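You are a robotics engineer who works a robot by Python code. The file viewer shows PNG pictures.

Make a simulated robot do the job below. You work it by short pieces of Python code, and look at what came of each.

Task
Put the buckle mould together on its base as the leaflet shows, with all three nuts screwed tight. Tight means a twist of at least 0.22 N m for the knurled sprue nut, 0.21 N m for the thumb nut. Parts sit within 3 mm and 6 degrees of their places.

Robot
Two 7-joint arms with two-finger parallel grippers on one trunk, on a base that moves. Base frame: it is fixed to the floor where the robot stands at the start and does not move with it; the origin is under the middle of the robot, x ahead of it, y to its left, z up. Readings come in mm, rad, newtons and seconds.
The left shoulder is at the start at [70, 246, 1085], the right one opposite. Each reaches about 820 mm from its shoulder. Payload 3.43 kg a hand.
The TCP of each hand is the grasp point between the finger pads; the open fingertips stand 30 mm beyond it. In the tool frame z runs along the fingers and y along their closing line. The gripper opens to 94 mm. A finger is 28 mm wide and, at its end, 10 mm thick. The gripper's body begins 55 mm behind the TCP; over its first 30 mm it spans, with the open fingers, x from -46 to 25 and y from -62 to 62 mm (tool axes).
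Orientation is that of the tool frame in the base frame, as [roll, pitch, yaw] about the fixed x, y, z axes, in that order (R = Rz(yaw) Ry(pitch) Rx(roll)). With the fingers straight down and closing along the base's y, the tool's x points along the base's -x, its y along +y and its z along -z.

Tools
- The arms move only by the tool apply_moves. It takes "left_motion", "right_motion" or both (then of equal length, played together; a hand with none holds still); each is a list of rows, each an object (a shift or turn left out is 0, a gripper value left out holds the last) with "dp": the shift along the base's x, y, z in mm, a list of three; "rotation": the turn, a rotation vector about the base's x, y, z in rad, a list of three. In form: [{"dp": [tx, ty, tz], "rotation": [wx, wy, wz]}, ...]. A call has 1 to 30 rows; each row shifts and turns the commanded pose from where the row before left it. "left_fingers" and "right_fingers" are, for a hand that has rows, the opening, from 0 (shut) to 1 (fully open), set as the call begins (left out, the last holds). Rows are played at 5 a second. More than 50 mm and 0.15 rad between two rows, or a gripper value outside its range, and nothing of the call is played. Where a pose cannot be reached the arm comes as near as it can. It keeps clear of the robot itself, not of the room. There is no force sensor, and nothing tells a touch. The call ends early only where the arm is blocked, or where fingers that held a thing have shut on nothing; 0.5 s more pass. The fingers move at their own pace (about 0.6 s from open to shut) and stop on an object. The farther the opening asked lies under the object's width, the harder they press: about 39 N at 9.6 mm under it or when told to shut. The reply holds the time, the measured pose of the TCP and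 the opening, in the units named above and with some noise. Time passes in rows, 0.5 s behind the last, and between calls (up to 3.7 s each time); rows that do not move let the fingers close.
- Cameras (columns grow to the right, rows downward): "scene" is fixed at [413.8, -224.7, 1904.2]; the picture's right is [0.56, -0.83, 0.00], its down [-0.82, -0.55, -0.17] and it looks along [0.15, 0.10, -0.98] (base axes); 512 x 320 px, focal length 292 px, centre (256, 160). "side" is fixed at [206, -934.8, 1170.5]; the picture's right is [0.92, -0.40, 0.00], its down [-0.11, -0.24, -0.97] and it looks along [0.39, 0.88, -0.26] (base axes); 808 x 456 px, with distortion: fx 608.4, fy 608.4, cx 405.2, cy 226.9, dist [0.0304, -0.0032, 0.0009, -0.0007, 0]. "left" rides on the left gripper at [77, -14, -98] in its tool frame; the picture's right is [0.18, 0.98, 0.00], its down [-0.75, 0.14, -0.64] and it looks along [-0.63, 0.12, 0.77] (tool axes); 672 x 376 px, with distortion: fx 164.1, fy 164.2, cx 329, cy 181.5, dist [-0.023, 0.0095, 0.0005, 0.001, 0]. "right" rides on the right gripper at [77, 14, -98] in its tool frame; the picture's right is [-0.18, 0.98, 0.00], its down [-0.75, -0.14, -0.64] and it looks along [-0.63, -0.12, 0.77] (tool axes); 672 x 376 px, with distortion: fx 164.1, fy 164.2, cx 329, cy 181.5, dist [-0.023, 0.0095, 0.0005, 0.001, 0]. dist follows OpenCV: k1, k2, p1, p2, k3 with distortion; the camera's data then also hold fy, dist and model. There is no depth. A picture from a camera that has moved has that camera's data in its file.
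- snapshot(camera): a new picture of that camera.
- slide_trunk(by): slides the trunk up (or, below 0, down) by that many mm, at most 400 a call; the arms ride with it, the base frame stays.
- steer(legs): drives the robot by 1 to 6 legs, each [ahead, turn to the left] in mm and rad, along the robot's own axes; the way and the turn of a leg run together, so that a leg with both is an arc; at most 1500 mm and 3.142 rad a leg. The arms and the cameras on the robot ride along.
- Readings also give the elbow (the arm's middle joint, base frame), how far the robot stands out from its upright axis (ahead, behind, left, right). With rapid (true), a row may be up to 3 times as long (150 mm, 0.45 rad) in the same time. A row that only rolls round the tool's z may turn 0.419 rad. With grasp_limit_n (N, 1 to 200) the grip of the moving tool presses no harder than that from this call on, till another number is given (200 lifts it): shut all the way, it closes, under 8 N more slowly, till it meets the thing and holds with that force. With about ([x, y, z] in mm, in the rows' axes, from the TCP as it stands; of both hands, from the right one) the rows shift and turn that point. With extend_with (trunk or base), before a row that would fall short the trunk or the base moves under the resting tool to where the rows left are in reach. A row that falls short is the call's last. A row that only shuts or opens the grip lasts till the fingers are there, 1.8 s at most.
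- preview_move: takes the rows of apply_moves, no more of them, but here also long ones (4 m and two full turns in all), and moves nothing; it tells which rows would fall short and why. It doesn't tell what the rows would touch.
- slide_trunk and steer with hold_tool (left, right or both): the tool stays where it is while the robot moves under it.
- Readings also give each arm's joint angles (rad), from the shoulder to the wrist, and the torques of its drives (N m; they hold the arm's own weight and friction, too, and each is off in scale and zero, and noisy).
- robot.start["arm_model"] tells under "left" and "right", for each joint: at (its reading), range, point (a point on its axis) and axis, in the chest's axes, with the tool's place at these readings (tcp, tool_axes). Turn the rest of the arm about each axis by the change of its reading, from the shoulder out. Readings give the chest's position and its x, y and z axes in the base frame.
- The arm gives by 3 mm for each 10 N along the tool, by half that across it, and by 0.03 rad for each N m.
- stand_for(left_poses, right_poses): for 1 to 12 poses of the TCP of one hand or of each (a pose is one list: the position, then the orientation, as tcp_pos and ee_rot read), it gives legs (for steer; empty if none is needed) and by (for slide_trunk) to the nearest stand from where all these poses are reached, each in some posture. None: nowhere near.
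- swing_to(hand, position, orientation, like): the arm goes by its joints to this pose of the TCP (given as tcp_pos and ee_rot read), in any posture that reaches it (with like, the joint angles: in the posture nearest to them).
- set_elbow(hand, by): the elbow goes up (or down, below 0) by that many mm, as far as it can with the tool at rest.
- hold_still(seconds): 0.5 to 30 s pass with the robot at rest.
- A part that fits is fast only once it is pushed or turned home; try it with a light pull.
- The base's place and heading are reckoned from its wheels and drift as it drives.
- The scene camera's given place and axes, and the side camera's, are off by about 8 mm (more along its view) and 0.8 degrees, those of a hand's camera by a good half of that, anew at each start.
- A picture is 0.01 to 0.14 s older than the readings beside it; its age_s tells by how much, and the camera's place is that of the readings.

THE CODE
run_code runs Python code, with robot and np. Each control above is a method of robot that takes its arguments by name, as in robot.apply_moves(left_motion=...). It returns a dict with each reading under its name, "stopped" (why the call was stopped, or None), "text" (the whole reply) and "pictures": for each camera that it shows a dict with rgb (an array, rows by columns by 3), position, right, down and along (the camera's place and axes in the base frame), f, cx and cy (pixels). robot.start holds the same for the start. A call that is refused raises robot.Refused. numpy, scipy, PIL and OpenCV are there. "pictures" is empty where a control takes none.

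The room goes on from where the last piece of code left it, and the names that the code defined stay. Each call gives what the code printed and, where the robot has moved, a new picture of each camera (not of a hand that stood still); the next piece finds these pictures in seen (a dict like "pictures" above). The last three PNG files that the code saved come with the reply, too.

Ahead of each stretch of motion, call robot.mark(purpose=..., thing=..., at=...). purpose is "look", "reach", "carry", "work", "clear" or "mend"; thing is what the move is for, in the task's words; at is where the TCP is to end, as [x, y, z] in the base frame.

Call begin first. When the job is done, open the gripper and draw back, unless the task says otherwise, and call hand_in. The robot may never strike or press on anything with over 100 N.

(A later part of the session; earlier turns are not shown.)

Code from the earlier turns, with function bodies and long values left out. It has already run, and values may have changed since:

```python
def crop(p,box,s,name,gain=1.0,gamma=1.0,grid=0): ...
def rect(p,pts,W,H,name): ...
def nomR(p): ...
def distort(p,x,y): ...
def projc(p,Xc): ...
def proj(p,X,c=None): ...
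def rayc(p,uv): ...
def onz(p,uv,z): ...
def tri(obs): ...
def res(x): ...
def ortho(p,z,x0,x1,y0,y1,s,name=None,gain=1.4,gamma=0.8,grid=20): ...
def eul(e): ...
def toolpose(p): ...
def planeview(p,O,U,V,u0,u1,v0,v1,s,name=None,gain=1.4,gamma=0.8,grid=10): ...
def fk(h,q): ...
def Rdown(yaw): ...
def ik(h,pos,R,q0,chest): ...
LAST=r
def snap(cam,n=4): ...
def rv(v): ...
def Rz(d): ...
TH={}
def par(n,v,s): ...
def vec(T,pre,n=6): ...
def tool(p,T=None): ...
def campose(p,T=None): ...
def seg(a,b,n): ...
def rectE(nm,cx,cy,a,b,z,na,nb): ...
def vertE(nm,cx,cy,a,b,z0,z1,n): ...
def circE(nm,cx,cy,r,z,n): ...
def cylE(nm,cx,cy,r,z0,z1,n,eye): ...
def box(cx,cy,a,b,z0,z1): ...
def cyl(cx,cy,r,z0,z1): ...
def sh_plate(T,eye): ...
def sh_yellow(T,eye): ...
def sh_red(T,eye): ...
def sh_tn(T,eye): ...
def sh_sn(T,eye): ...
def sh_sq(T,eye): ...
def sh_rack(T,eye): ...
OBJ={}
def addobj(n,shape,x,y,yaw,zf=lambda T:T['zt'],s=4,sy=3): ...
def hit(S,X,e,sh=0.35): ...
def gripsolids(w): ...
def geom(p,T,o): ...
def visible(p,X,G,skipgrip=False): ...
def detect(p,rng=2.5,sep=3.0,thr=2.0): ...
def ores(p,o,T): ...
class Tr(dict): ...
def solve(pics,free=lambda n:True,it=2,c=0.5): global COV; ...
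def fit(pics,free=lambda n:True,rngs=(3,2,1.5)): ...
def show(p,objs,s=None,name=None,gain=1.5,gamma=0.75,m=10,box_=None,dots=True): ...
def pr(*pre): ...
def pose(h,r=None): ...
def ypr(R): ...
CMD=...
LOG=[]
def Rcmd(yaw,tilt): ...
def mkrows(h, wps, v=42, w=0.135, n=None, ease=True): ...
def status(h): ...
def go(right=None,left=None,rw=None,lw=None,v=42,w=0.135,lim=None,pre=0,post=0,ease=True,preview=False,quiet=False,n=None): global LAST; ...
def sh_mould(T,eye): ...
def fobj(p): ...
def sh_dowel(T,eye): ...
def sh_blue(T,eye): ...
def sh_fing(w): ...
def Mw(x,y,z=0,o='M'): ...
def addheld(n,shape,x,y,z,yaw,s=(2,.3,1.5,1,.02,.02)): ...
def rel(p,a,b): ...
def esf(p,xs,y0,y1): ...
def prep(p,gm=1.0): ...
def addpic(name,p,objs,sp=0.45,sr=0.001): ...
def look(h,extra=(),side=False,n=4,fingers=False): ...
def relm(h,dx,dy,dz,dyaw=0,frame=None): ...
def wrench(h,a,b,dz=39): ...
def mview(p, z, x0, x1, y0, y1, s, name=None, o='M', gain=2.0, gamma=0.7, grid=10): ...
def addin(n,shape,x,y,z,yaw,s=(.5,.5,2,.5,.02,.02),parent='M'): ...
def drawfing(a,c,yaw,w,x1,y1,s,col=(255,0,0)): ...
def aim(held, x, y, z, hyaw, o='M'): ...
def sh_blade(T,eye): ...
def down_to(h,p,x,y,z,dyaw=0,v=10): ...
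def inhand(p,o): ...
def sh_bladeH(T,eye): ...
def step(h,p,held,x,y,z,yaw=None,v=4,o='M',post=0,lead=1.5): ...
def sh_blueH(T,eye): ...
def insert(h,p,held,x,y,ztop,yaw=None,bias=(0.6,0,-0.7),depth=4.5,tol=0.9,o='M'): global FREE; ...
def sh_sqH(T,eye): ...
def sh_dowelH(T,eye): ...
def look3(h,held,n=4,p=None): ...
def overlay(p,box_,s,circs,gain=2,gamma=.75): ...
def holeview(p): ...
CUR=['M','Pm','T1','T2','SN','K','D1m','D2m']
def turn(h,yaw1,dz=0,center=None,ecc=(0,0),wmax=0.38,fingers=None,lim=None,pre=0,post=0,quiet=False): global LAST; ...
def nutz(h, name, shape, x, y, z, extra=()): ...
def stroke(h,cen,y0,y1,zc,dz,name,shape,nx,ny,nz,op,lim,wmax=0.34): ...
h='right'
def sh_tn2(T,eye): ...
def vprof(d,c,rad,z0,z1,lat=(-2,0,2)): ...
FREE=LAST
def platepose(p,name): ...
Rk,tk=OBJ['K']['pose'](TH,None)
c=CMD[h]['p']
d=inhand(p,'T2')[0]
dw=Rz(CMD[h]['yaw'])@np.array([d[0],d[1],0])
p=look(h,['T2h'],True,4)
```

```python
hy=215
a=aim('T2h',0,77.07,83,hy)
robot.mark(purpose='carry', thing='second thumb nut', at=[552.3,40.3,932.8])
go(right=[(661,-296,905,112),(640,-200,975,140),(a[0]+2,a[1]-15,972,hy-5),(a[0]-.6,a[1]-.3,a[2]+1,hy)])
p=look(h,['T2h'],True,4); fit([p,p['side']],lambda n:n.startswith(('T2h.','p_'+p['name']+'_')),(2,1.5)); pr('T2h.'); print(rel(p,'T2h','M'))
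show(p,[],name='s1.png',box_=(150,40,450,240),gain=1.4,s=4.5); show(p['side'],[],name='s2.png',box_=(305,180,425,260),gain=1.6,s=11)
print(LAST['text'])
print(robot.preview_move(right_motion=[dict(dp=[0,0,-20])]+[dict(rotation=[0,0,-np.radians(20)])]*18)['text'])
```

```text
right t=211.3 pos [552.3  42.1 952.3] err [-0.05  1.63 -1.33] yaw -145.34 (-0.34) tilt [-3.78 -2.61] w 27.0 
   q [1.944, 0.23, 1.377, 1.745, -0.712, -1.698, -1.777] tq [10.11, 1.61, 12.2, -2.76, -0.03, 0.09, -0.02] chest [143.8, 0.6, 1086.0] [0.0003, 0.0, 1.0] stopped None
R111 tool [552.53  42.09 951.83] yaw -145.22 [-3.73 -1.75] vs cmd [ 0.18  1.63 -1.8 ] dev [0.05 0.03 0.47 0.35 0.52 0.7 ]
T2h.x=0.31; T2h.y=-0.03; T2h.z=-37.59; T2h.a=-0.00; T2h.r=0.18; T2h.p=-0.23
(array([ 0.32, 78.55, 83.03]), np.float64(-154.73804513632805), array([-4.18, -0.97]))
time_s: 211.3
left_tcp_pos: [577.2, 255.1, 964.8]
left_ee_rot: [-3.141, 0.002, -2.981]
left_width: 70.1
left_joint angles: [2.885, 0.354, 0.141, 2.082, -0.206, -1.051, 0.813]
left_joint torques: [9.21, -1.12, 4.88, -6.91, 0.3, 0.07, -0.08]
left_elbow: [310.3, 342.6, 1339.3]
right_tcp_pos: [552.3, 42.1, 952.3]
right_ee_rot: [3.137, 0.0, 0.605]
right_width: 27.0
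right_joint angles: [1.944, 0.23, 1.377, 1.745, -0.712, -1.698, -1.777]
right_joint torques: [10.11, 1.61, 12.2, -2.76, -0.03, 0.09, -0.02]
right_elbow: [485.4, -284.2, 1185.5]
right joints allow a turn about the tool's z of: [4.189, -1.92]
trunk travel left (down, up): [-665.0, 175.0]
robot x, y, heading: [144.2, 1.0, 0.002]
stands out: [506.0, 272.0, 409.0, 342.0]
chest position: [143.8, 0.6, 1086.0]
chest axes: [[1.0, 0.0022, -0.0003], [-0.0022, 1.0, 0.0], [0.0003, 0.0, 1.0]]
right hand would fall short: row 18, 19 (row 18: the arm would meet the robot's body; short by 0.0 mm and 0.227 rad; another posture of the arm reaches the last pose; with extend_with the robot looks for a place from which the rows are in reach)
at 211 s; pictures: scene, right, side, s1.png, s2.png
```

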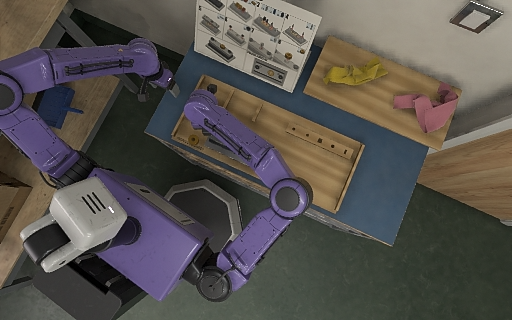

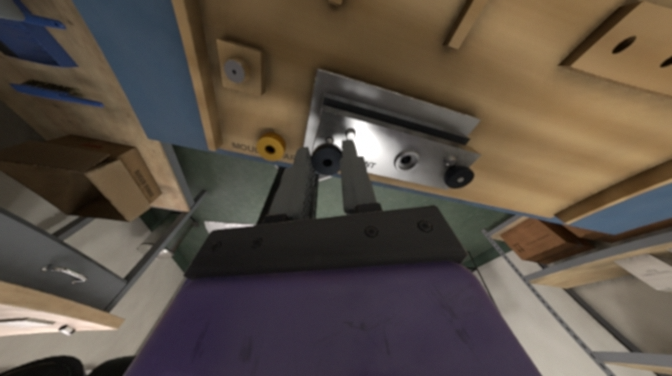

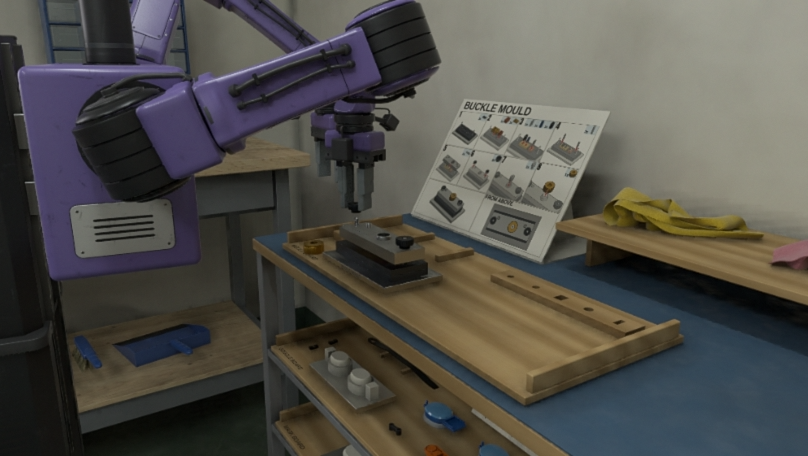

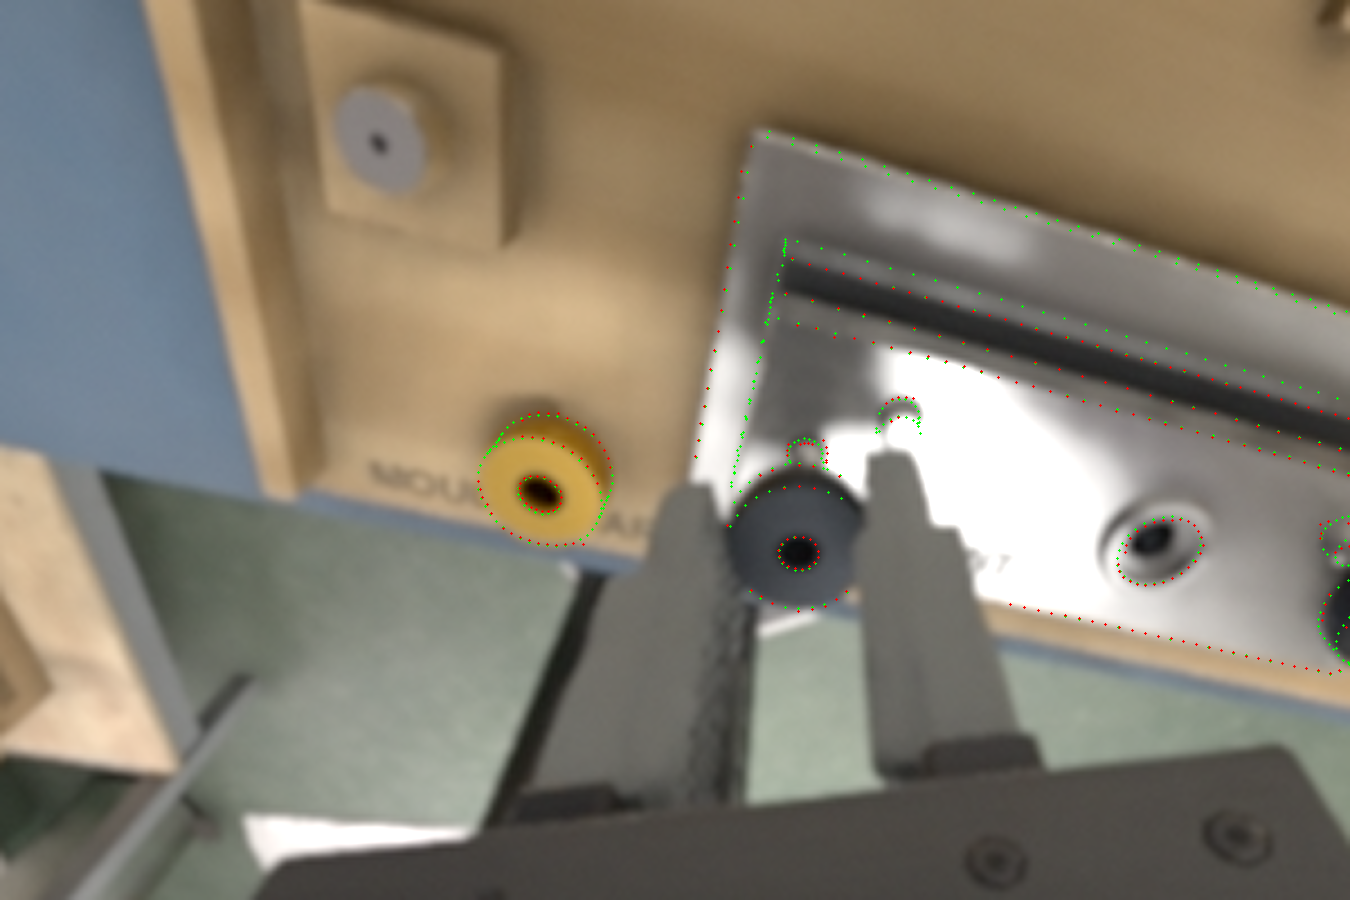

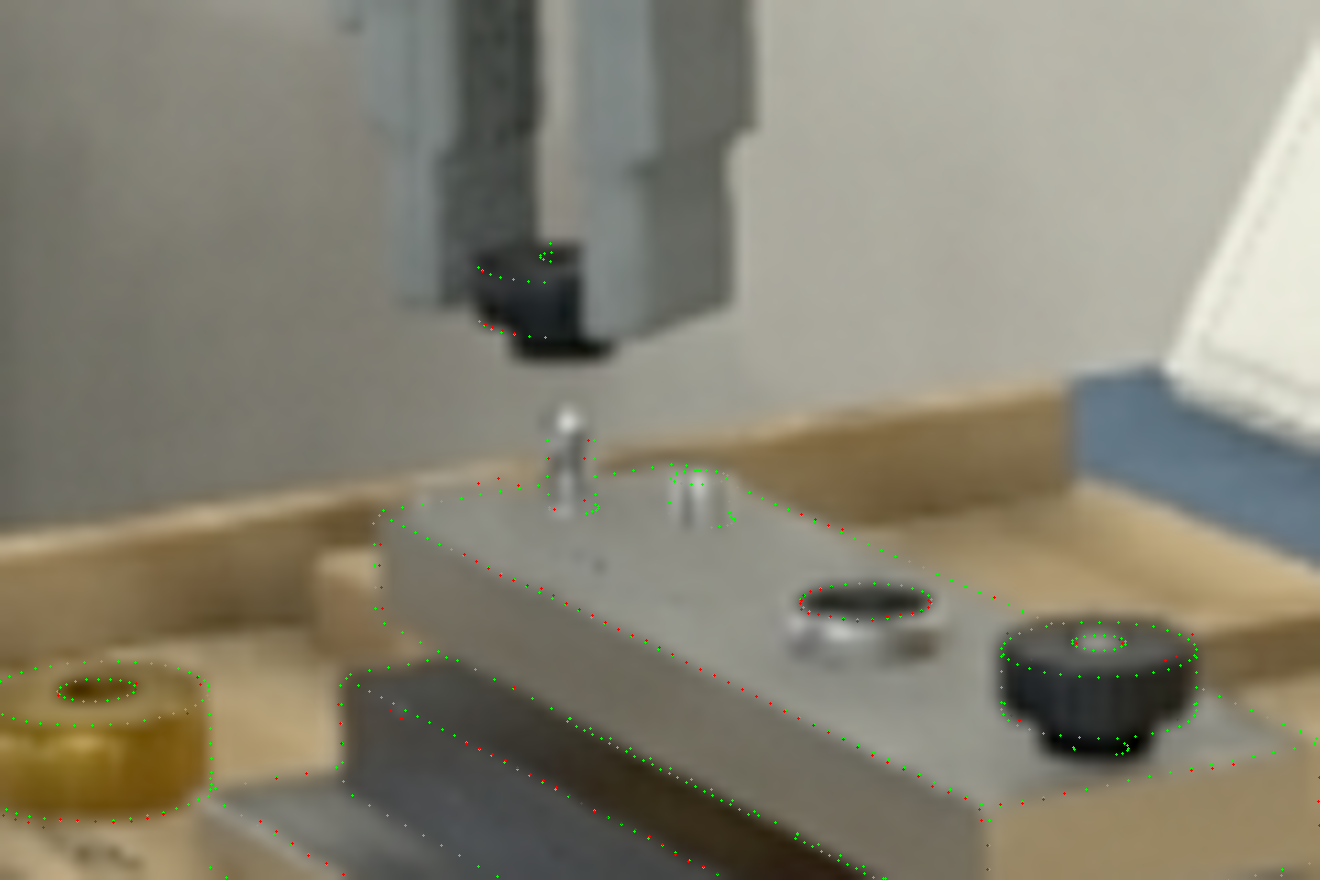

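```python
TH['T2h.z']=-37.8
p,e,ok=insert(h,p,'T2h',0,77.07,74.1,bias=(0,0,-0.5),depth=4.5,tol=0.7); print(ok)
if ok:
    go(right=[relm(h,-e[0][0]*.7,(77.07-e[0][1])*.7,62.0-e[0][2])],v=2.5,ease=False); print('wrench',wrench(h,FREE,LAST,38))
    p=look(h,['T2h'],True,4); print(rel(p,'T2h','M'))
    show(p['side'],[],name='s2.png',box_=(305,180,425,260),gain=1.6,s=11)
```

```text
right t=212.2 pos [552.   38.7 944.8] err [-0.28 -0.25 -2.21] yaw -145.22 (-0.22) tilt [-2.95 -2.05] w 27.0 
   q [1.934, 0.239, 1.367, 1.758, -0.733, -1.684, -1.78] tq [10.19, 1.75, 12.26, -2.94, -0.02, 0.02, -0.09] chest [143.7, 0.6, 1086.0] [0.0002, 0.0001, 1.0] stopped None
R112 tool [552.84  38.93 944.65] yaw -145.33 [-2.44 -1.93] vs cmd [ 0.56 -0.03 -2.36] dev [ 0.44 -0.24 -0.12  0.48  0.86 -0.4 ]
(array([ 0.11, 75.42, 75.62]), np.float64(-154.8477726083892), array([-2.98, -1.37]))
right t=212.8 pos [553.9  40.7 944.4] err [ 2.    0.14 -2.61] yaw -145.22 (-0.22) tilt [-4.59 -3.19] w 27.0 
   q [1.934, 0.234, 1.367, 1.751, -0.733, -1.682, -1.782] tq [10.17, 1.68, 12.14, -2.95, -0.04, 0.01, -0.06] chest [143.6, 0.7, 1086.0] [0.0002, 0.0002, 1.0] stopped None
R113 tool [553.3   40.64 944.18] yaw -145.31 [-3.45 -1.31] vs cmd [ 1.4   0.08 -2.83] dev [-0.46 -0.15 -0.18  0.61  1.01 -0.64]
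(array([ 0.82, 77.  , 75.15]), np.float64(-154.8270357547658), array([-3.88, -0.59]))
right t=214.1 pos [551.5  40.4 938.3] err [ 0.42 -0.09 -3.16] yaw -145.22 (-0.22) tilt [-2.95 -2.05] w 27.0 
   q [1.923, 0.23, 1.36, 1.756, -0.749, -1.669, -1.782] tq [9.96, 1.29, 13.12, -2.53, 0.37, 0.76, 0.01] chest [143.7, 0.3, 1086.0] [0.0002, -0.0002, 1.0] stopped None
wrench [ 1.48 -2.03 -0.25 -0.28  0.01  0.07]
R114 tool [552.4   40.94 937.96] yaw -145.29 [-2.86 -2.14] vs cmd [ 1.31  0.45 -3.5 ] dev [ 0.55  0.25 -0.07  0.64  0.83 -0.57]
(array([ 0.01, 77.46, 68.93]), np.float64(-154.80649890097177), array([-3.43, -1.5 ]))
True
right t=214.9 pos [550.9  38.5 933.3] err [-0.22 -1.72 -1.23] yaw -145.39 (-0.39) tilt [-0.08  1.16] w 27.1 
   q [1.915, 0.236, 1.353, 1.763, -0.766, -1.655, -1.785] tq [10.17, 0.24, 11.56, -1.45, 0.57, 0.3, 0.05] chest [143.9, 0.0, 1085.7] [0.0006, -0.0001, 1.0] stopped None
wrench [ 3.81 -0.4   1.58  0.08  0.27  0.11]
R115 tool [552.73  40.09 932.25] yaw -145.35 [2.05 1.51] vs cmd [ 1.61 -0.13 -2.28] dev [ 0.78  0.78 -0.67  1.62  1.28  0.77]
(array([ 0.09, 76.77, 63.22]), np.float64(-154.87030317713695), array([2.02, 1.28]))
at 215 s; pictures: scene, right, side, s2.png
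```

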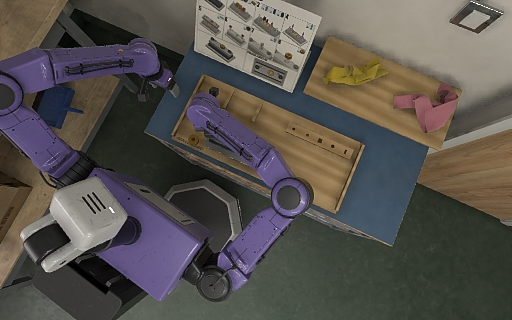

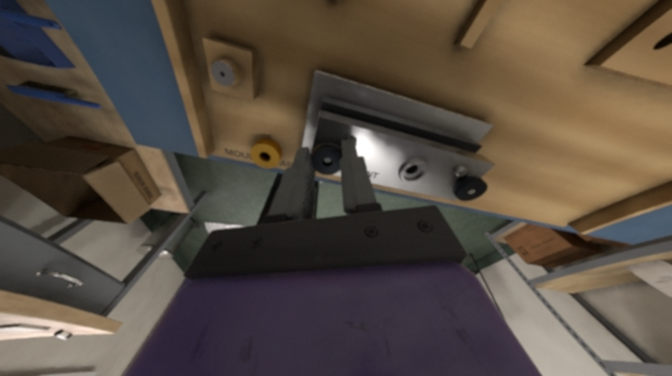

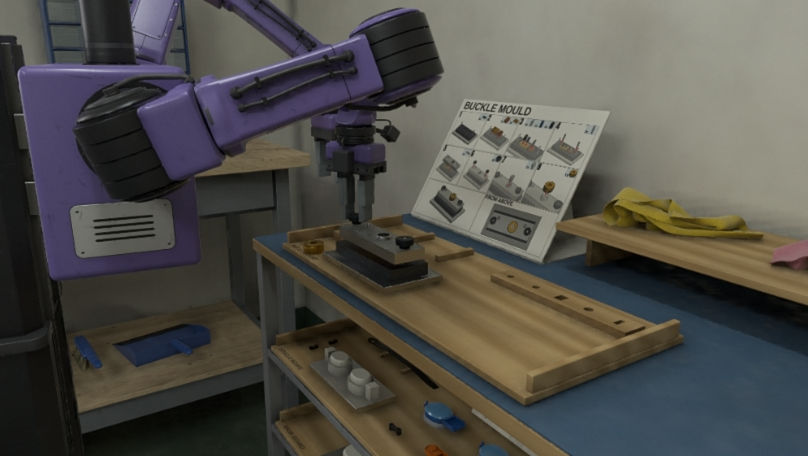

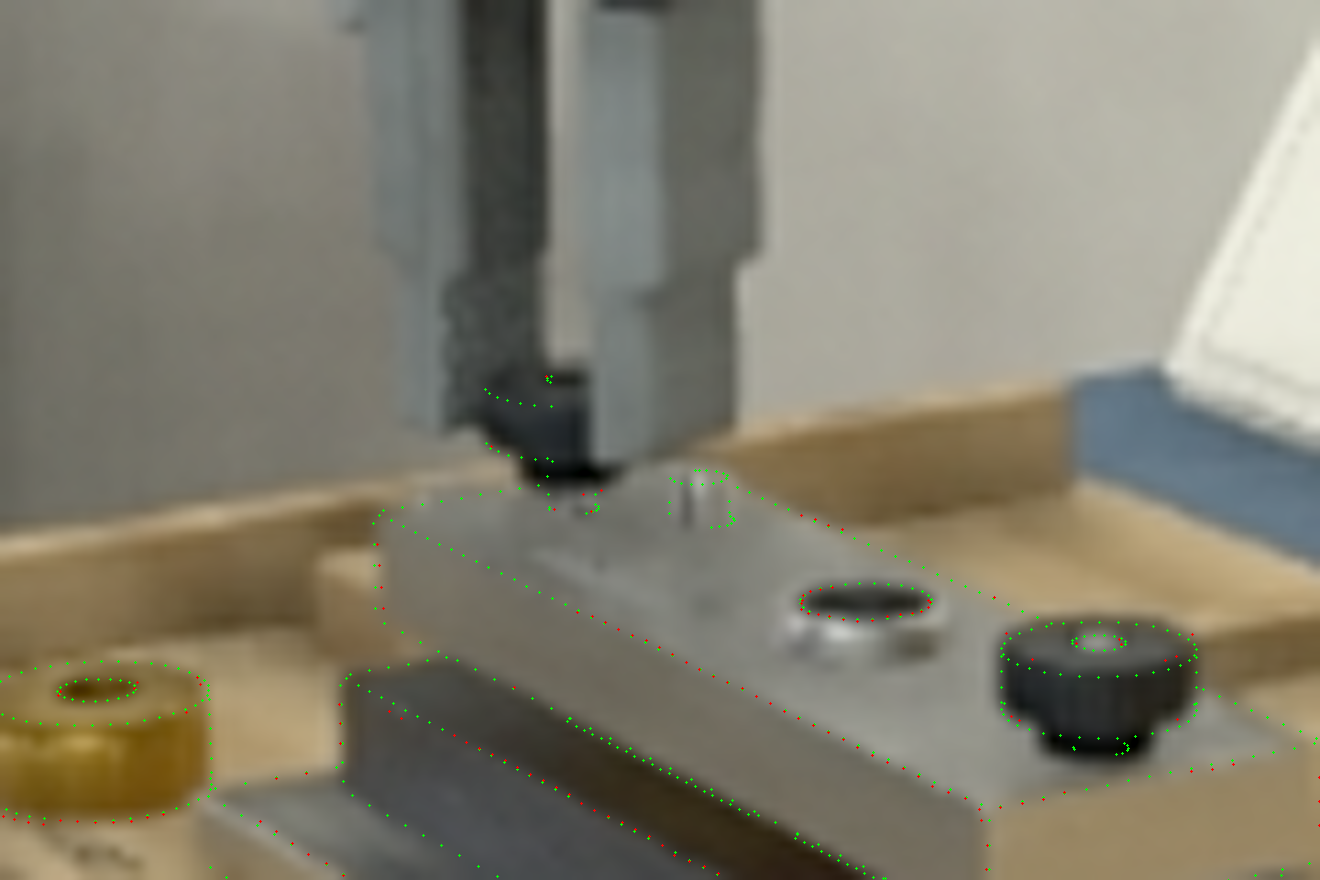

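```python
robot.mark(purpose='work', thing='second thumb nut', at=[552.3,40.3,930])
CENL=Mw(0,77.07,0)-[1.1,0.5,0]
turn(h,-95,-3.0,CENL,(0.3,0),wmax=0.32)
p,nm=nutz(h,'Tb',sh_tn,0,77.07,62.1)
def stroke2(h,cen,y0,y1,zc,dz,name,shape,nx,ny,nz,op,lim,zwant,wmax=0.34):
    turn(h,y0,zc-CMD[h]['p'][2],cen,fingers=op,pre=1,wmax=0.40,quiet=True)
    p=look(h,[],False,3); Rt,tt=tool(p); ec=(Rt@Rdown(0).T).T@(Mw(nx,ny,nz+10)-tt); print('  ecc',ec,'tq7',LAST[h+'_joint torques'][6],LAST[h+'_joint angles'])
    turn(h,y1,dz,cen,ec[:2]*[1,0],wmax=wmax,fingers=0,lim=lim,pre=2)
    return nutz(h,name,shape,nx,ny,nz)
p,nm=stroke2(h,CENL,215,-95,933.5,-1.8,'Tb',sh_tn,0,77.07,61.0,35,18,931)
show(p['side'],[],name='s2.png',box_=(305,180,425,260),gain=1.6,s=11)
```

```text
right t=219.0 pos [551.1  40.  931.4] err [-0.09 -0.09 -0.13] yaw -95.78 (-0.78) tilt [ 3.62 -3.98] w 27.0 
   q [2.674, -0.274, 0.665, 1.765, 0.148, -0.988, 2.719] tq [7.46, 5.84, 0.0, -4.91, -0.09, 0.22, -0.03] chest [143.6, -0.2, 1085.0] [-0.0006, 0.0002, 1.0] stopped None
R116 tool [551.88  40.47 930.87] yaw -95.66 [ 3.76 -4.24] vs cmd [ 0.69  0.39 -0.65] dev [ 0.32 -0.07 -0.24  0.05 -0.09  1.55]
  nut at [np.float64(-0.16), np.float64(77.15), np.float64(61.62)] in hand [  0.34   0.1  -37.89]
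R117 tool [552.46  39.96 929.6 ] yaw -145.07 [-0.06  2.15] vs cmd [ 1.3   0.18 -3.9 ] dev [-0.1   0.33 -0.28  1.16  1.44 -0.02]
  ecc [ -0.07  -0.35 -27.37] tq7 -0.03 [1.656, 0.26, 1.59, 1.761, -0.848, -1.946, -1.613]
right t=228.1 pos [552.   40.3 928.5] err [ 0.85  0.59 -3.2 ] yaw -94.97 (0.03) tilt [-1.31 -3.49] w 27.1 
   q [2.669, -0.278, 0.667, 1.763, 0.138, -0.986, 2.717] tq [8.43, 7.06, 0.44, -4.92, 0.05, 0.0, 0.2] chest [143.8, 0.4, 1084.5] [0.0, 0.0007, 1.0] stopped None
R118 tool [552.02  40.94 928.07] yaw -95.01 [-1.09 -4.26] vs cmd [ 0.87  1.23 -3.63] dev [-0.23  0.43 -0.08  0.36  0.01  0.59]
  nut at [np.float64(-0.09), np.float64(77.17), np.float64(60.93)] in hand [  0.55   0.04 -35.88]
at 228 s; pictures: scene, right, side, s2.png
```

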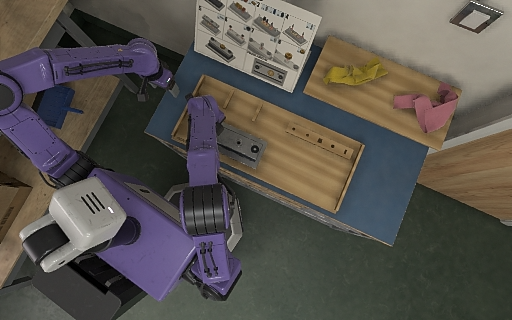

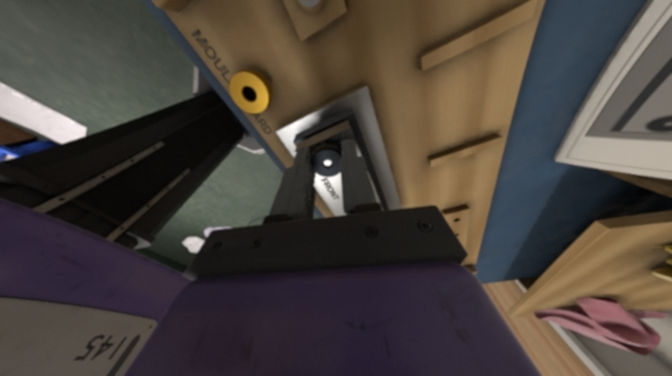

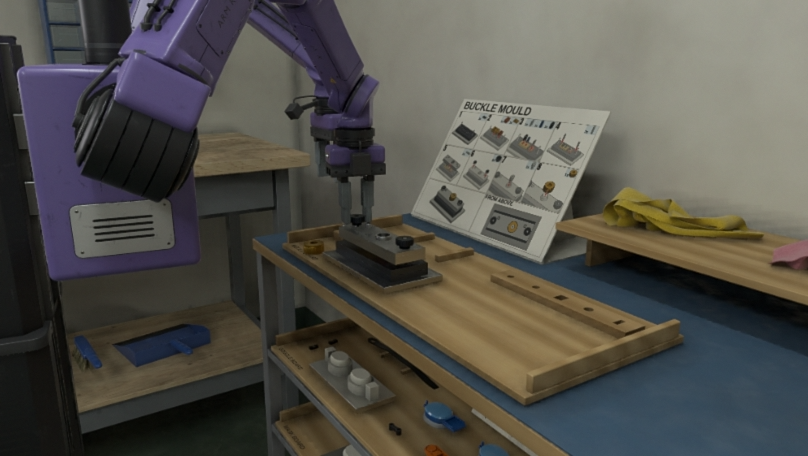

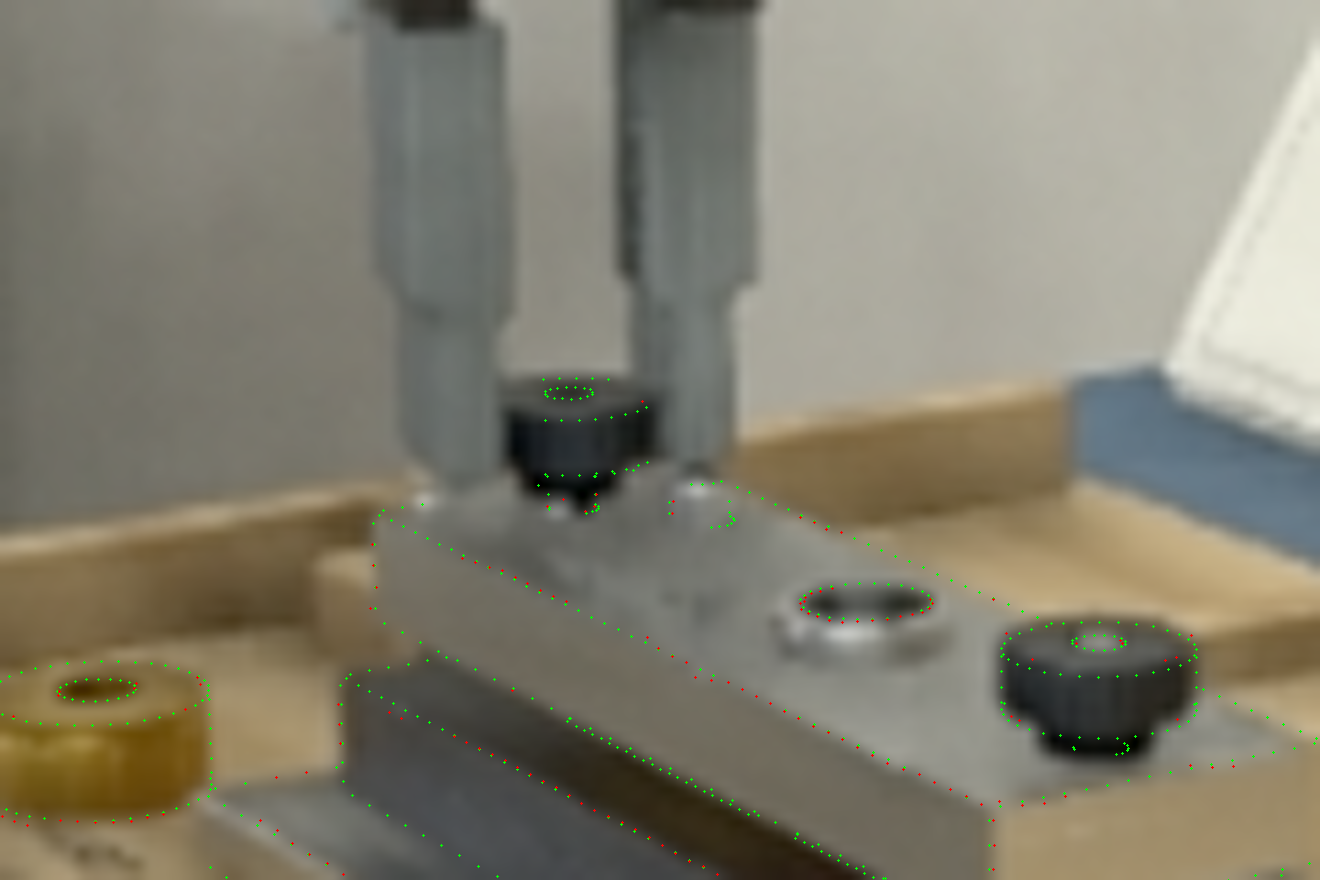

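```python
p,nm=stroke2(h,CENL,215,-95,934.5,-2.6,'Tb',sh_tn,0,77.07,59.9,35,18,931)
p,nm=stroke2(h,CENL,215,-95,934.5,-2.6,'Tb',sh_tn,0,77.07,58.8,35,18,931)
platepose(p,'Pm'+p['name'])
show(p['side'],[],name='s2.png',box_=(305,180,425,260),gain=1.6,s=11)
```

```text
R119 tool [552.26  39.9  930.27] yaw -145.40 [-2.85  2.17] vs cmd [ 1.1   0.12 -4.23] dev [-0.    0.73 -0.02  0.9   1.27  0.04]
  ecc [ -0.32  -0.35 -29.14] tq7 -0.07 [1.665, 0.258, 1.583, 1.761, -0.843, -1.941, -1.609]
right t=236.7 pos [552.   38.8 929.6] err [ 0.87 -0.67 -2.3 ] yaw -95.66 (-0.66) tilt [ 5.91 -1.18] w 27.1 
   q [2.66, -0.258, 0.674, 1.768, 0.115, -0.983, 2.738] tq [7.88, 6.01, 1.04, -5.51, -0.01, -0.08, 0.05] chest [142.9, 0.6, 1084.7] [-0.0004, 0.0002, 1.0] stopped None
R120 tool [552.08  39.68 929.07] yaw -95.68 [ 7.6  -1.61] vs cmd [ 0.95  0.21 -2.83] dev [-0.24  0.61  0.35  0.54 -0.07  0.56]
  nut at [np.float64(-0.06), np.float64(77.15), np.float64(59.33)] in hand [ -0.28   0.06 -38.31]
R121 tool [551.66  39.63 929.6 ] yaw -145.55 [ 0.28 -0.32] vs cmd [ 0.5  -0.15 -4.9 ] dev [-0.03 -0.29  0.01  0.58  1.74 -0.01]
  ecc [ -0.85  -0.2  -29.57] tq7 -0.07 [1.653, 0.262, 1.592, 1.766, -0.85, -1.95, -1.599]
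right t=245.8 pos [552.1  41.6 927.6] err [ 1.01  2.66 -4.3 ] yaw -95.78 (-0.78) tilt [ 5.51 -5.17] w 27.0 
   q [2.651, -0.253, 0.682, 1.768, 0.093, -0.979, 2.758] tq [8.3, 6.85, -0.82, -4.22, -0.17, -1.44, 0.06] chest [143.6, 0.8, 1083.9] [0.0003, 0.0012, 1.0] stopped None
R122 tool [552.12  41.7  927.94] yaw -95.79 [ 5.78 -4.78] vs cmd [ 1.03  2.76 -3.96] dev [-0.39 -0.13 -0.08  0.07  0.34  0.47]
  nut at [np.float64(-0.17), np.float64(77.2), np.float64(58.91)] in hand [  1.55  -0.05 -37.81]
PmR122.x=-0.35; PmR122.y=-0.54; PmR122.z=39.79; PmR122.a=0.29; PmR122.r=5.76; PmR122.p=4.01
  top z at right stud, boss, left stud [np.float64(57.25), np.float64(57.62), np.float64(58.14)]
at 246 s; pictures: scene, side, s2.png
```

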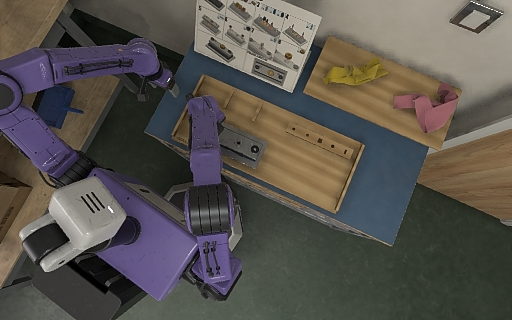

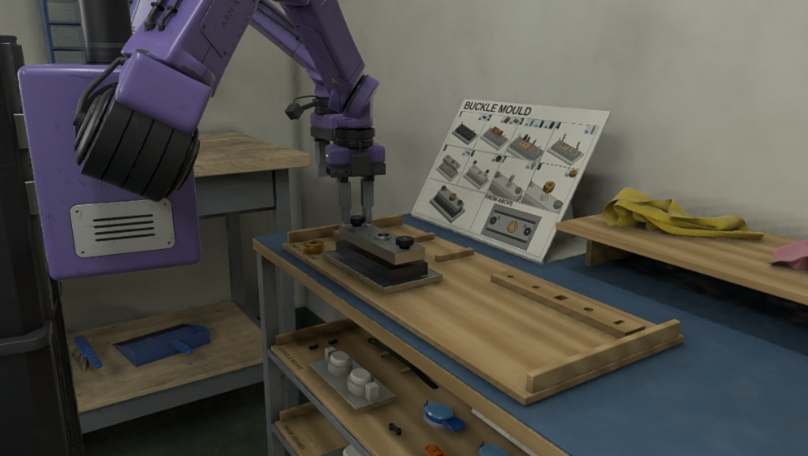

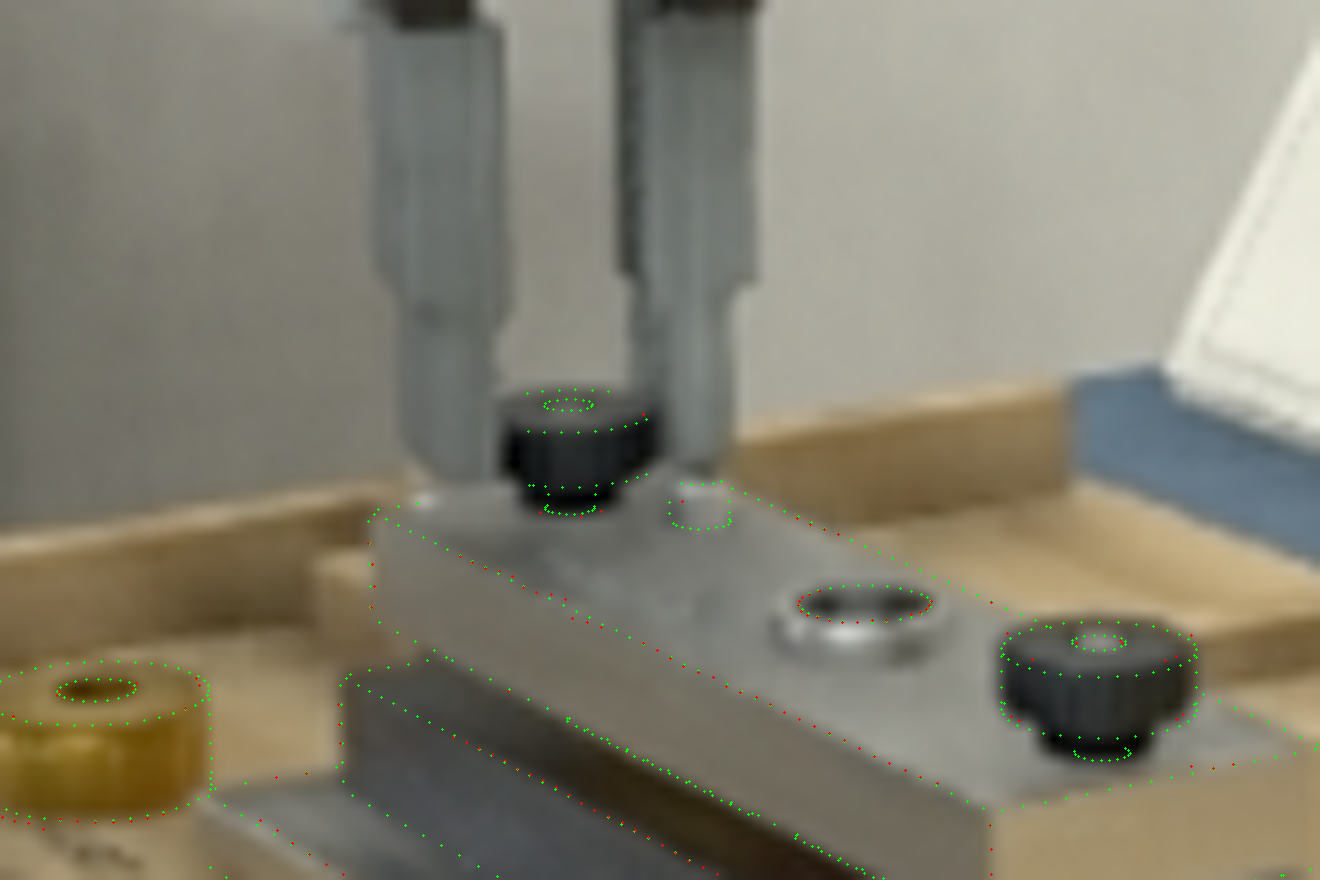

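```python
def windback(h,y0,zc,cen,op,lift=2.0):
    # open and lift a little in the first row, then wind the wrist back
    global LAST
    c=CMD[h]; da=y0-c['yaw']; n=max(1,int(np.ceil(abs(np.radians(da))/0.40+0.99))); wt=np.ones(n); wt[0]=wt[-1]=.5
    u=np.cumsum(wt)/wt.sum(); rows=[dict(dp=[0,0,lift])]; P0=c['p']+[0,0,lift]; Pp,yp=P0.copy(),c['yaw']; G=np.r_[cen[:2],zc]
    for s in u:
        y=c['yaw']+da*s; P_=P0+(G-P0)*s; rows.append(dict(dp=(P_-Pp).tolist(),rotation=[0,0,float(np.radians(y-yp))])); Pp,yp=P_,y
    LAST=robot.apply_moves(**{h+'_motion':rows,h+'_fingers':op/94})
    CMD[h]=dict(p=Pp,yaw=yp,tilt=c['tilt']); LOG.append(({k:dict(CMD[k]) for k in CMD},{k:v for k,v in LAST.items() if k!='pictures'})); status(h)
windback(h,215,935.7,CENL,35)
p=look(h,[],False,3); Rt,tt=tool(p); ec=(Rt@Rdown(0).T).T@(Mw(0,77.07,68)-tt); print(ec)
turn(h,35,-2.2,CENL,ec[:2]*[1,0],wmax=0.3,fingers=0,lim=24,pre=2)
tq=[LAST[h+'_joint torques'][6]]
while tq[-1]<0.33 and CMD[h]['yaw']>-80:
    turn(h,CMD[h]['yaw']-(32 if tq[-1]<0.2 else 15),-0.2,None,wmax=0.29); tq.append(LAST[h+'_joint torques'][6])
print(tq)
p,nm=nutz(h,'Tb',sh_tn,0,77.07,57.8); platepose(p,'Pm'+p['name'])
show(p['side'],[],name='s2.png',box_=(305,180,425,260),gain=1.6,s=11)
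```

```text
right t=249.6 pos [551.6  41.1 930.8] err [ 0.44  1.31 -4.9 ] yaw -145.62 (-0.62) tilt [-1.51  5.03] w 35.2 
   q [1.651, 0.26, 1.593, 1.763, -0.848, -1.951, -1.599] tq [11.2, 0.59, 12.45, -0.88, 0.06, 0.07, 0.05] chest [145.1, 0.3, 1086.0] [0.0001, 0.0001, 1.0] stopped None
R123 tool [551.84  40.49 930.09] yaw -145.57 [0.09 5.33] vs cmd [ 0.68  0.7  -5.61] dev [ 0.2  -0.27  0.01  0.6   1.55  0.64]
[ -0.37   0.5  -30.86]
right t=253.3 pos [551.1  40.7 931. ] err [-0.36  0.7  -2.5 ] yaw 33.90 (-1.10) tilt [0.49 0.33] w 26.7 
   q [2.241, 0.106, 1.045, 1.759, -0.555, -1.304, 1.086] tq [8.07, 1.74, 7.85, -2.86, 0.7, 0.41, 0.01] chest [145.1, -0.1, 1085.6] [0.0001, -0.0002, 1.0] stopped None
right t=254.3 pos [551.1  40.4 930.8] err [-0.36  0.4  -2.5 ] yaw 1.70 (-1.30) tilt [ 2.65 -1.92] w 26.7 
   q [2.358, 0.028, 0.937, 1.763, -0.429, -1.187, 1.517] tq [8.03, 3.04, 6.93, -3.25, 0.46, 0.43, 0.04] chest [145.1, -0.1, 1086.3] [0.0001, -0.0002, 1.0] stopped None
right t=255.3 pos [551.   40.2 930.5] err [-0.46  0.2  -2.6 ] yaw -29.94 (-0.94) tilt [-0.62 -4.26] w 26.7 
   q [2.466, -0.061, 0.841, 1.761, -0.279, -1.098, 1.927] tq [8.12, 4.09, 5.68, -4.35, 0.26, 0.73, 0.07] chest [144.7, -0.2, 1086.1] [-0.0003, -0.0004, 1.0] stopped None
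right t=256.2 pos [550.8  39.6 929.8] err [-0.66 -0.4  -3.1 ] yaw -61.57 (-0.57) tilt [ 4.02 -5.32] w 26.7 
   q [2.555, -0.145, 0.764, 1.765, -0.12, -1.031, 2.34] tq [7.54, 5.3, 3.28, -4.66, 0.26, 0.69, 0.17] chest [143.5, -0.2, 1085.5] [-0.0003, -0.0004, 1.0] stopped None
right t=257.1 pos [552.   41.8 928.4] err [ 0.54  1.8  -4.3 ] yaw -93.25 (-0.25) tilt [ 1.96 -0.71] w 26.7 
   q [2.641, -0.246, 0.689, 1.759, 0.077, -0.997, 2.737] tq [7.62, 6.4, 1.18, -5.53, 0.17, -0.05, 0.22] chest [142.9, -2.1, 1084.1] [-0.0001, -0.0001, 1.0] stopped None
[0.01, 0.04, 0.07, 0.17, 0.22]
R124 tool [552.08  41.39 928.4 ] yaw -93.30 [ 2.3  -1.02] vs cmd [ 0.62  1.39 -4.3 ] dev [-0.48 -0.18  0.26  0.03  0.1   0.51]
  nut at [np.float64(-0.13), np.float64(77.17), np.float64(57.42)] in hand [  1.18   0.1  -39.61]
PmR124.x=-0.09; PmR124.y=-0.41; PmR124.z=39.69; PmR124.a=0.09; PmR124.r=1.06; PmR124.p=3.36
  top z at right stud, boss, left stud [np.float64(57.51), np.float64(57.58), np.float64(57.67)]
at 257 s; pictures: scene, side, s2.png
```

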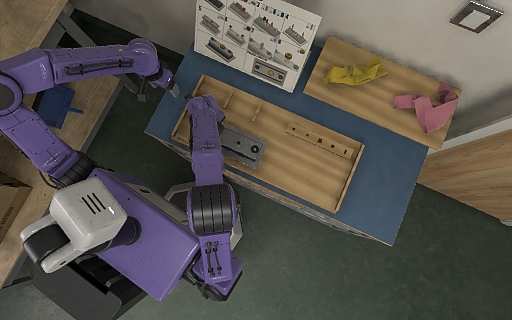

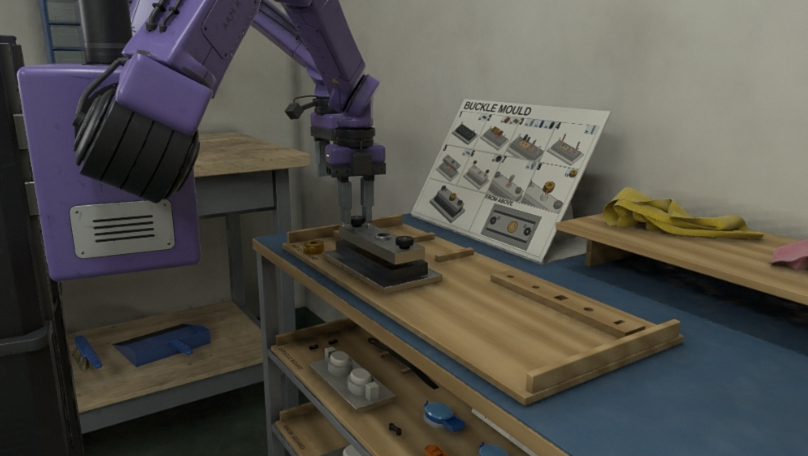

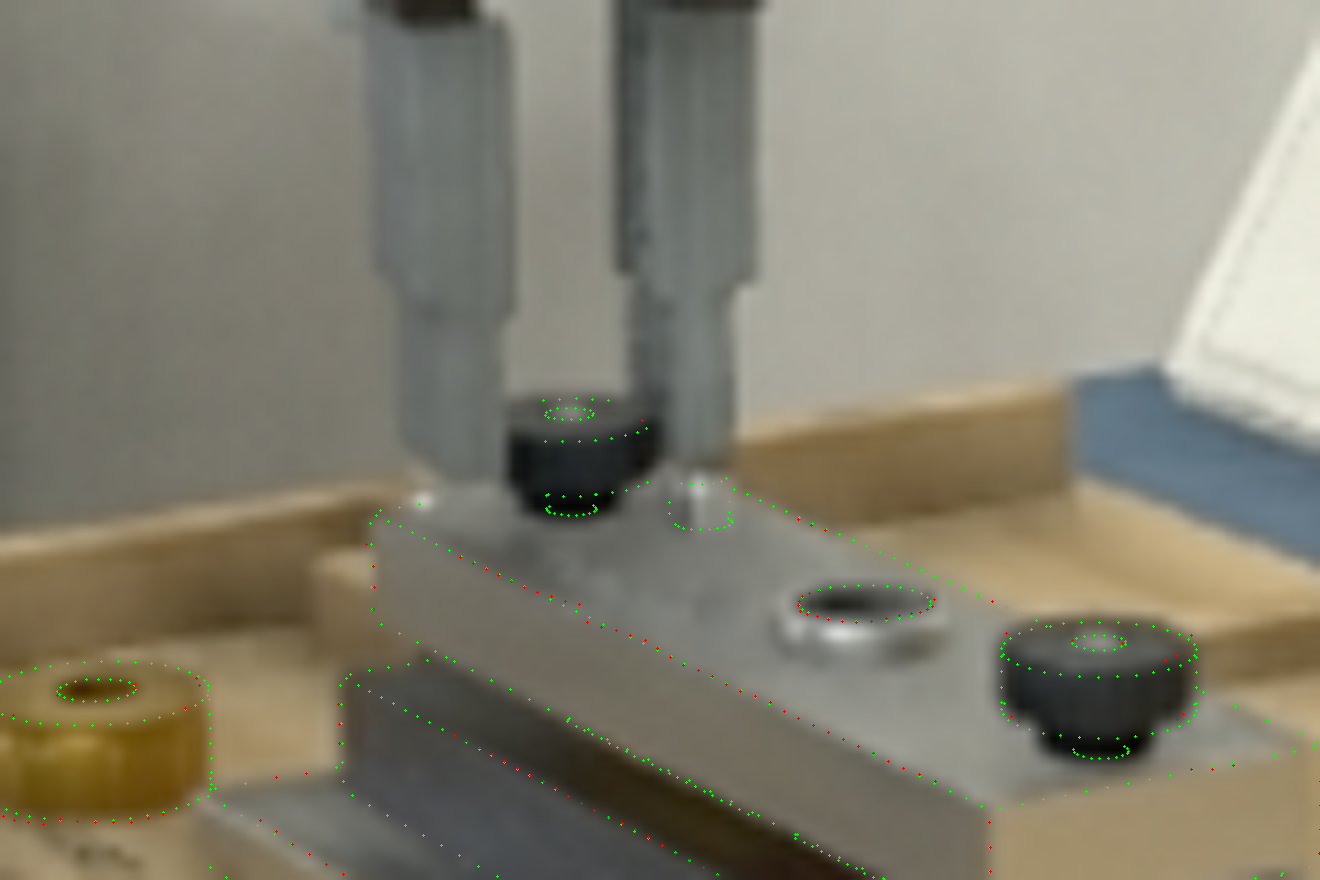

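```python
windback(h,0,931.5,np.array([551.6,40.2]),34,lift=1.0); FREE=LAST
turn(h,-12,0,None,fingers=0,lim=32,pre=2,wmax=0.11)
tq=[LAST[h+'_joint torques'][6]]
while tq[-1]<0.40 and CMD[h]['yaw']>-75:
    turn(h,CMD[h]['yaw']-(18 if tq[-1]<0.22 else 10),0,None,wmax=0.17); tq.append(LAST[h+'_joint torques'][6])
print(tq)
p,nm=nutz(h,'Tb',sh_tn,0,77.07,57.5); platepose(p,'Pm'+p['name'])
show(p['side'],[],name='s2.png',box_=(305,190,455,300),gain=1.6,s=9)
```

```text
right t=258.9 pos [551.6  40.6 926.5] err [ 0.   0.4 -5. ] yaw -0.49 (-0.49) tilt [-0.6  -0.99] w 34.1 
   q [2.354, 0.024, 0.937, 1.763, -0.433, -1.185, 1.559] tq [8.82, 5.09, 7.63, -5.48, -0.07, 0.06, -0.06] chest [142.6, -2.0, 1084.5] [-0.0004, 0.0, 1.0] stopped None
right t=260.6 pos [552.   40.1 926.4] err [ 0.4 -0.1 -5.1] yaw -11.84 (0.16) tilt [-6.66  0.37] w 26.8 
   q [2.4, -0.012, 0.895, 1.759, -0.37, -1.15, 1.696] tq [9.72, 4.44, 7.31, -5.01, 0.58, 0.89, 0.3] chest [143.2, -2.3, 1084.4] [0.0002, -0.0003, 1.0] stopped None
right t=261.5 pos [551.7  40.2 926.3] err [ 0.1  0.  -5.2] yaw -22.26 (-0.26) tilt [-0.21 -2.08] w 26.9 
   q [2.429, -0.033, 0.869, 1.765, -0.333, -1.119, 1.841] tq [9.34, 5.46, 6.38, -5.64, 0.18, 0.28, 0.13] chest [143.0, -1.9, 1084.5] [0.0, 0.0001, 1.0] stopped None
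right t=262.3 pos [551.8  40.5 926.2] err [ 0.2  0.3 -5.3] yaw -40.14 (-0.14) tilt [-2.75  2.32] w 26.9 
   q [2.482, -0.082, 0.822, 1.763, -0.241, -1.079, 2.072] tq [8.85, 6.25, 4.66, -5.59, -0.02, 0.0, 0.22] chest [143.1, -1.9, 1084.3] [0.0002, 0.0001, 1.0] stopped None
right t=263.1 pos [551.9  40.5 926.1] err [ 0.3  0.3 -5.4] yaw -50.28 (-0.28) tilt [0.52 2.5 ] w 26.8 
   q [2.517, -0.115, 0.791, 1.761, -0.178, -1.054, 2.192] tq [9.27, 5.45, 4.35, -5.49, 0.17, 0.2, 0.08] chest [143.0, -1.8, 1084.3] [0.0, 0.0002, 1.0] stopped None
right t=264.0 pos [552.  41. 926.] err [ 0.4  0.8 -5.5] yaw -68.27 (-0.27) tilt [3.5  2.03] w 27.2 
   q [2.569, -0.166, 0.747, 1.765, -0.077, -1.019, 2.417] tq [8.77, 6.27, 2.65, -4.66, 0.23, -0.3, 0.23] chest [143.4, 0.8, 1084.9] [0.0005, 0.0005, 1.0] stopped None
right t=264.8 pos [552.1  40.8 926. ] err [ 0.5  0.6 -5.5] yaw -78.19 (-0.19) tilt [ 3.26 -0.94] w 26.5 
   q [2.604, -0.201, 0.719, 1.766, -0.01, -0.998, 2.534] tq [8.23, 6.35, 2.36, -4.53, 0.4, -0.22, 0.19] chest [143.3, 0.7, 1084.9] [0.0005, 0.0004, 1.0] stopped None
[0.3, 0.13, 0.22, 0.08, 0.23, 0.19]
R125 tool [551.83  40.96 926.97] yaw -78.22 [ 4.47 -0.26] vs cmd [ 0.23  0.76 -4.53] dev [-0.7   0.5   0.18  0.18  0.41  0.46]
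  nut at [np.float64(-0.04), np.float64(77.05), np.float64(58.2)] in hand [  0.74   0.19 -37.79]
PmR125.x=-0.68; PmR125.y=-0.80; PmR125.z=39.88; PmR125.a=0.35; PmR125.r=1.82; PmR125.p=4.01
  top z at right stud, boss, left stud [np.float64(57.64), np.float64(57.75), np.float64(57.92)]
at 265 s; pictures: scene, right, side, s2.png
```

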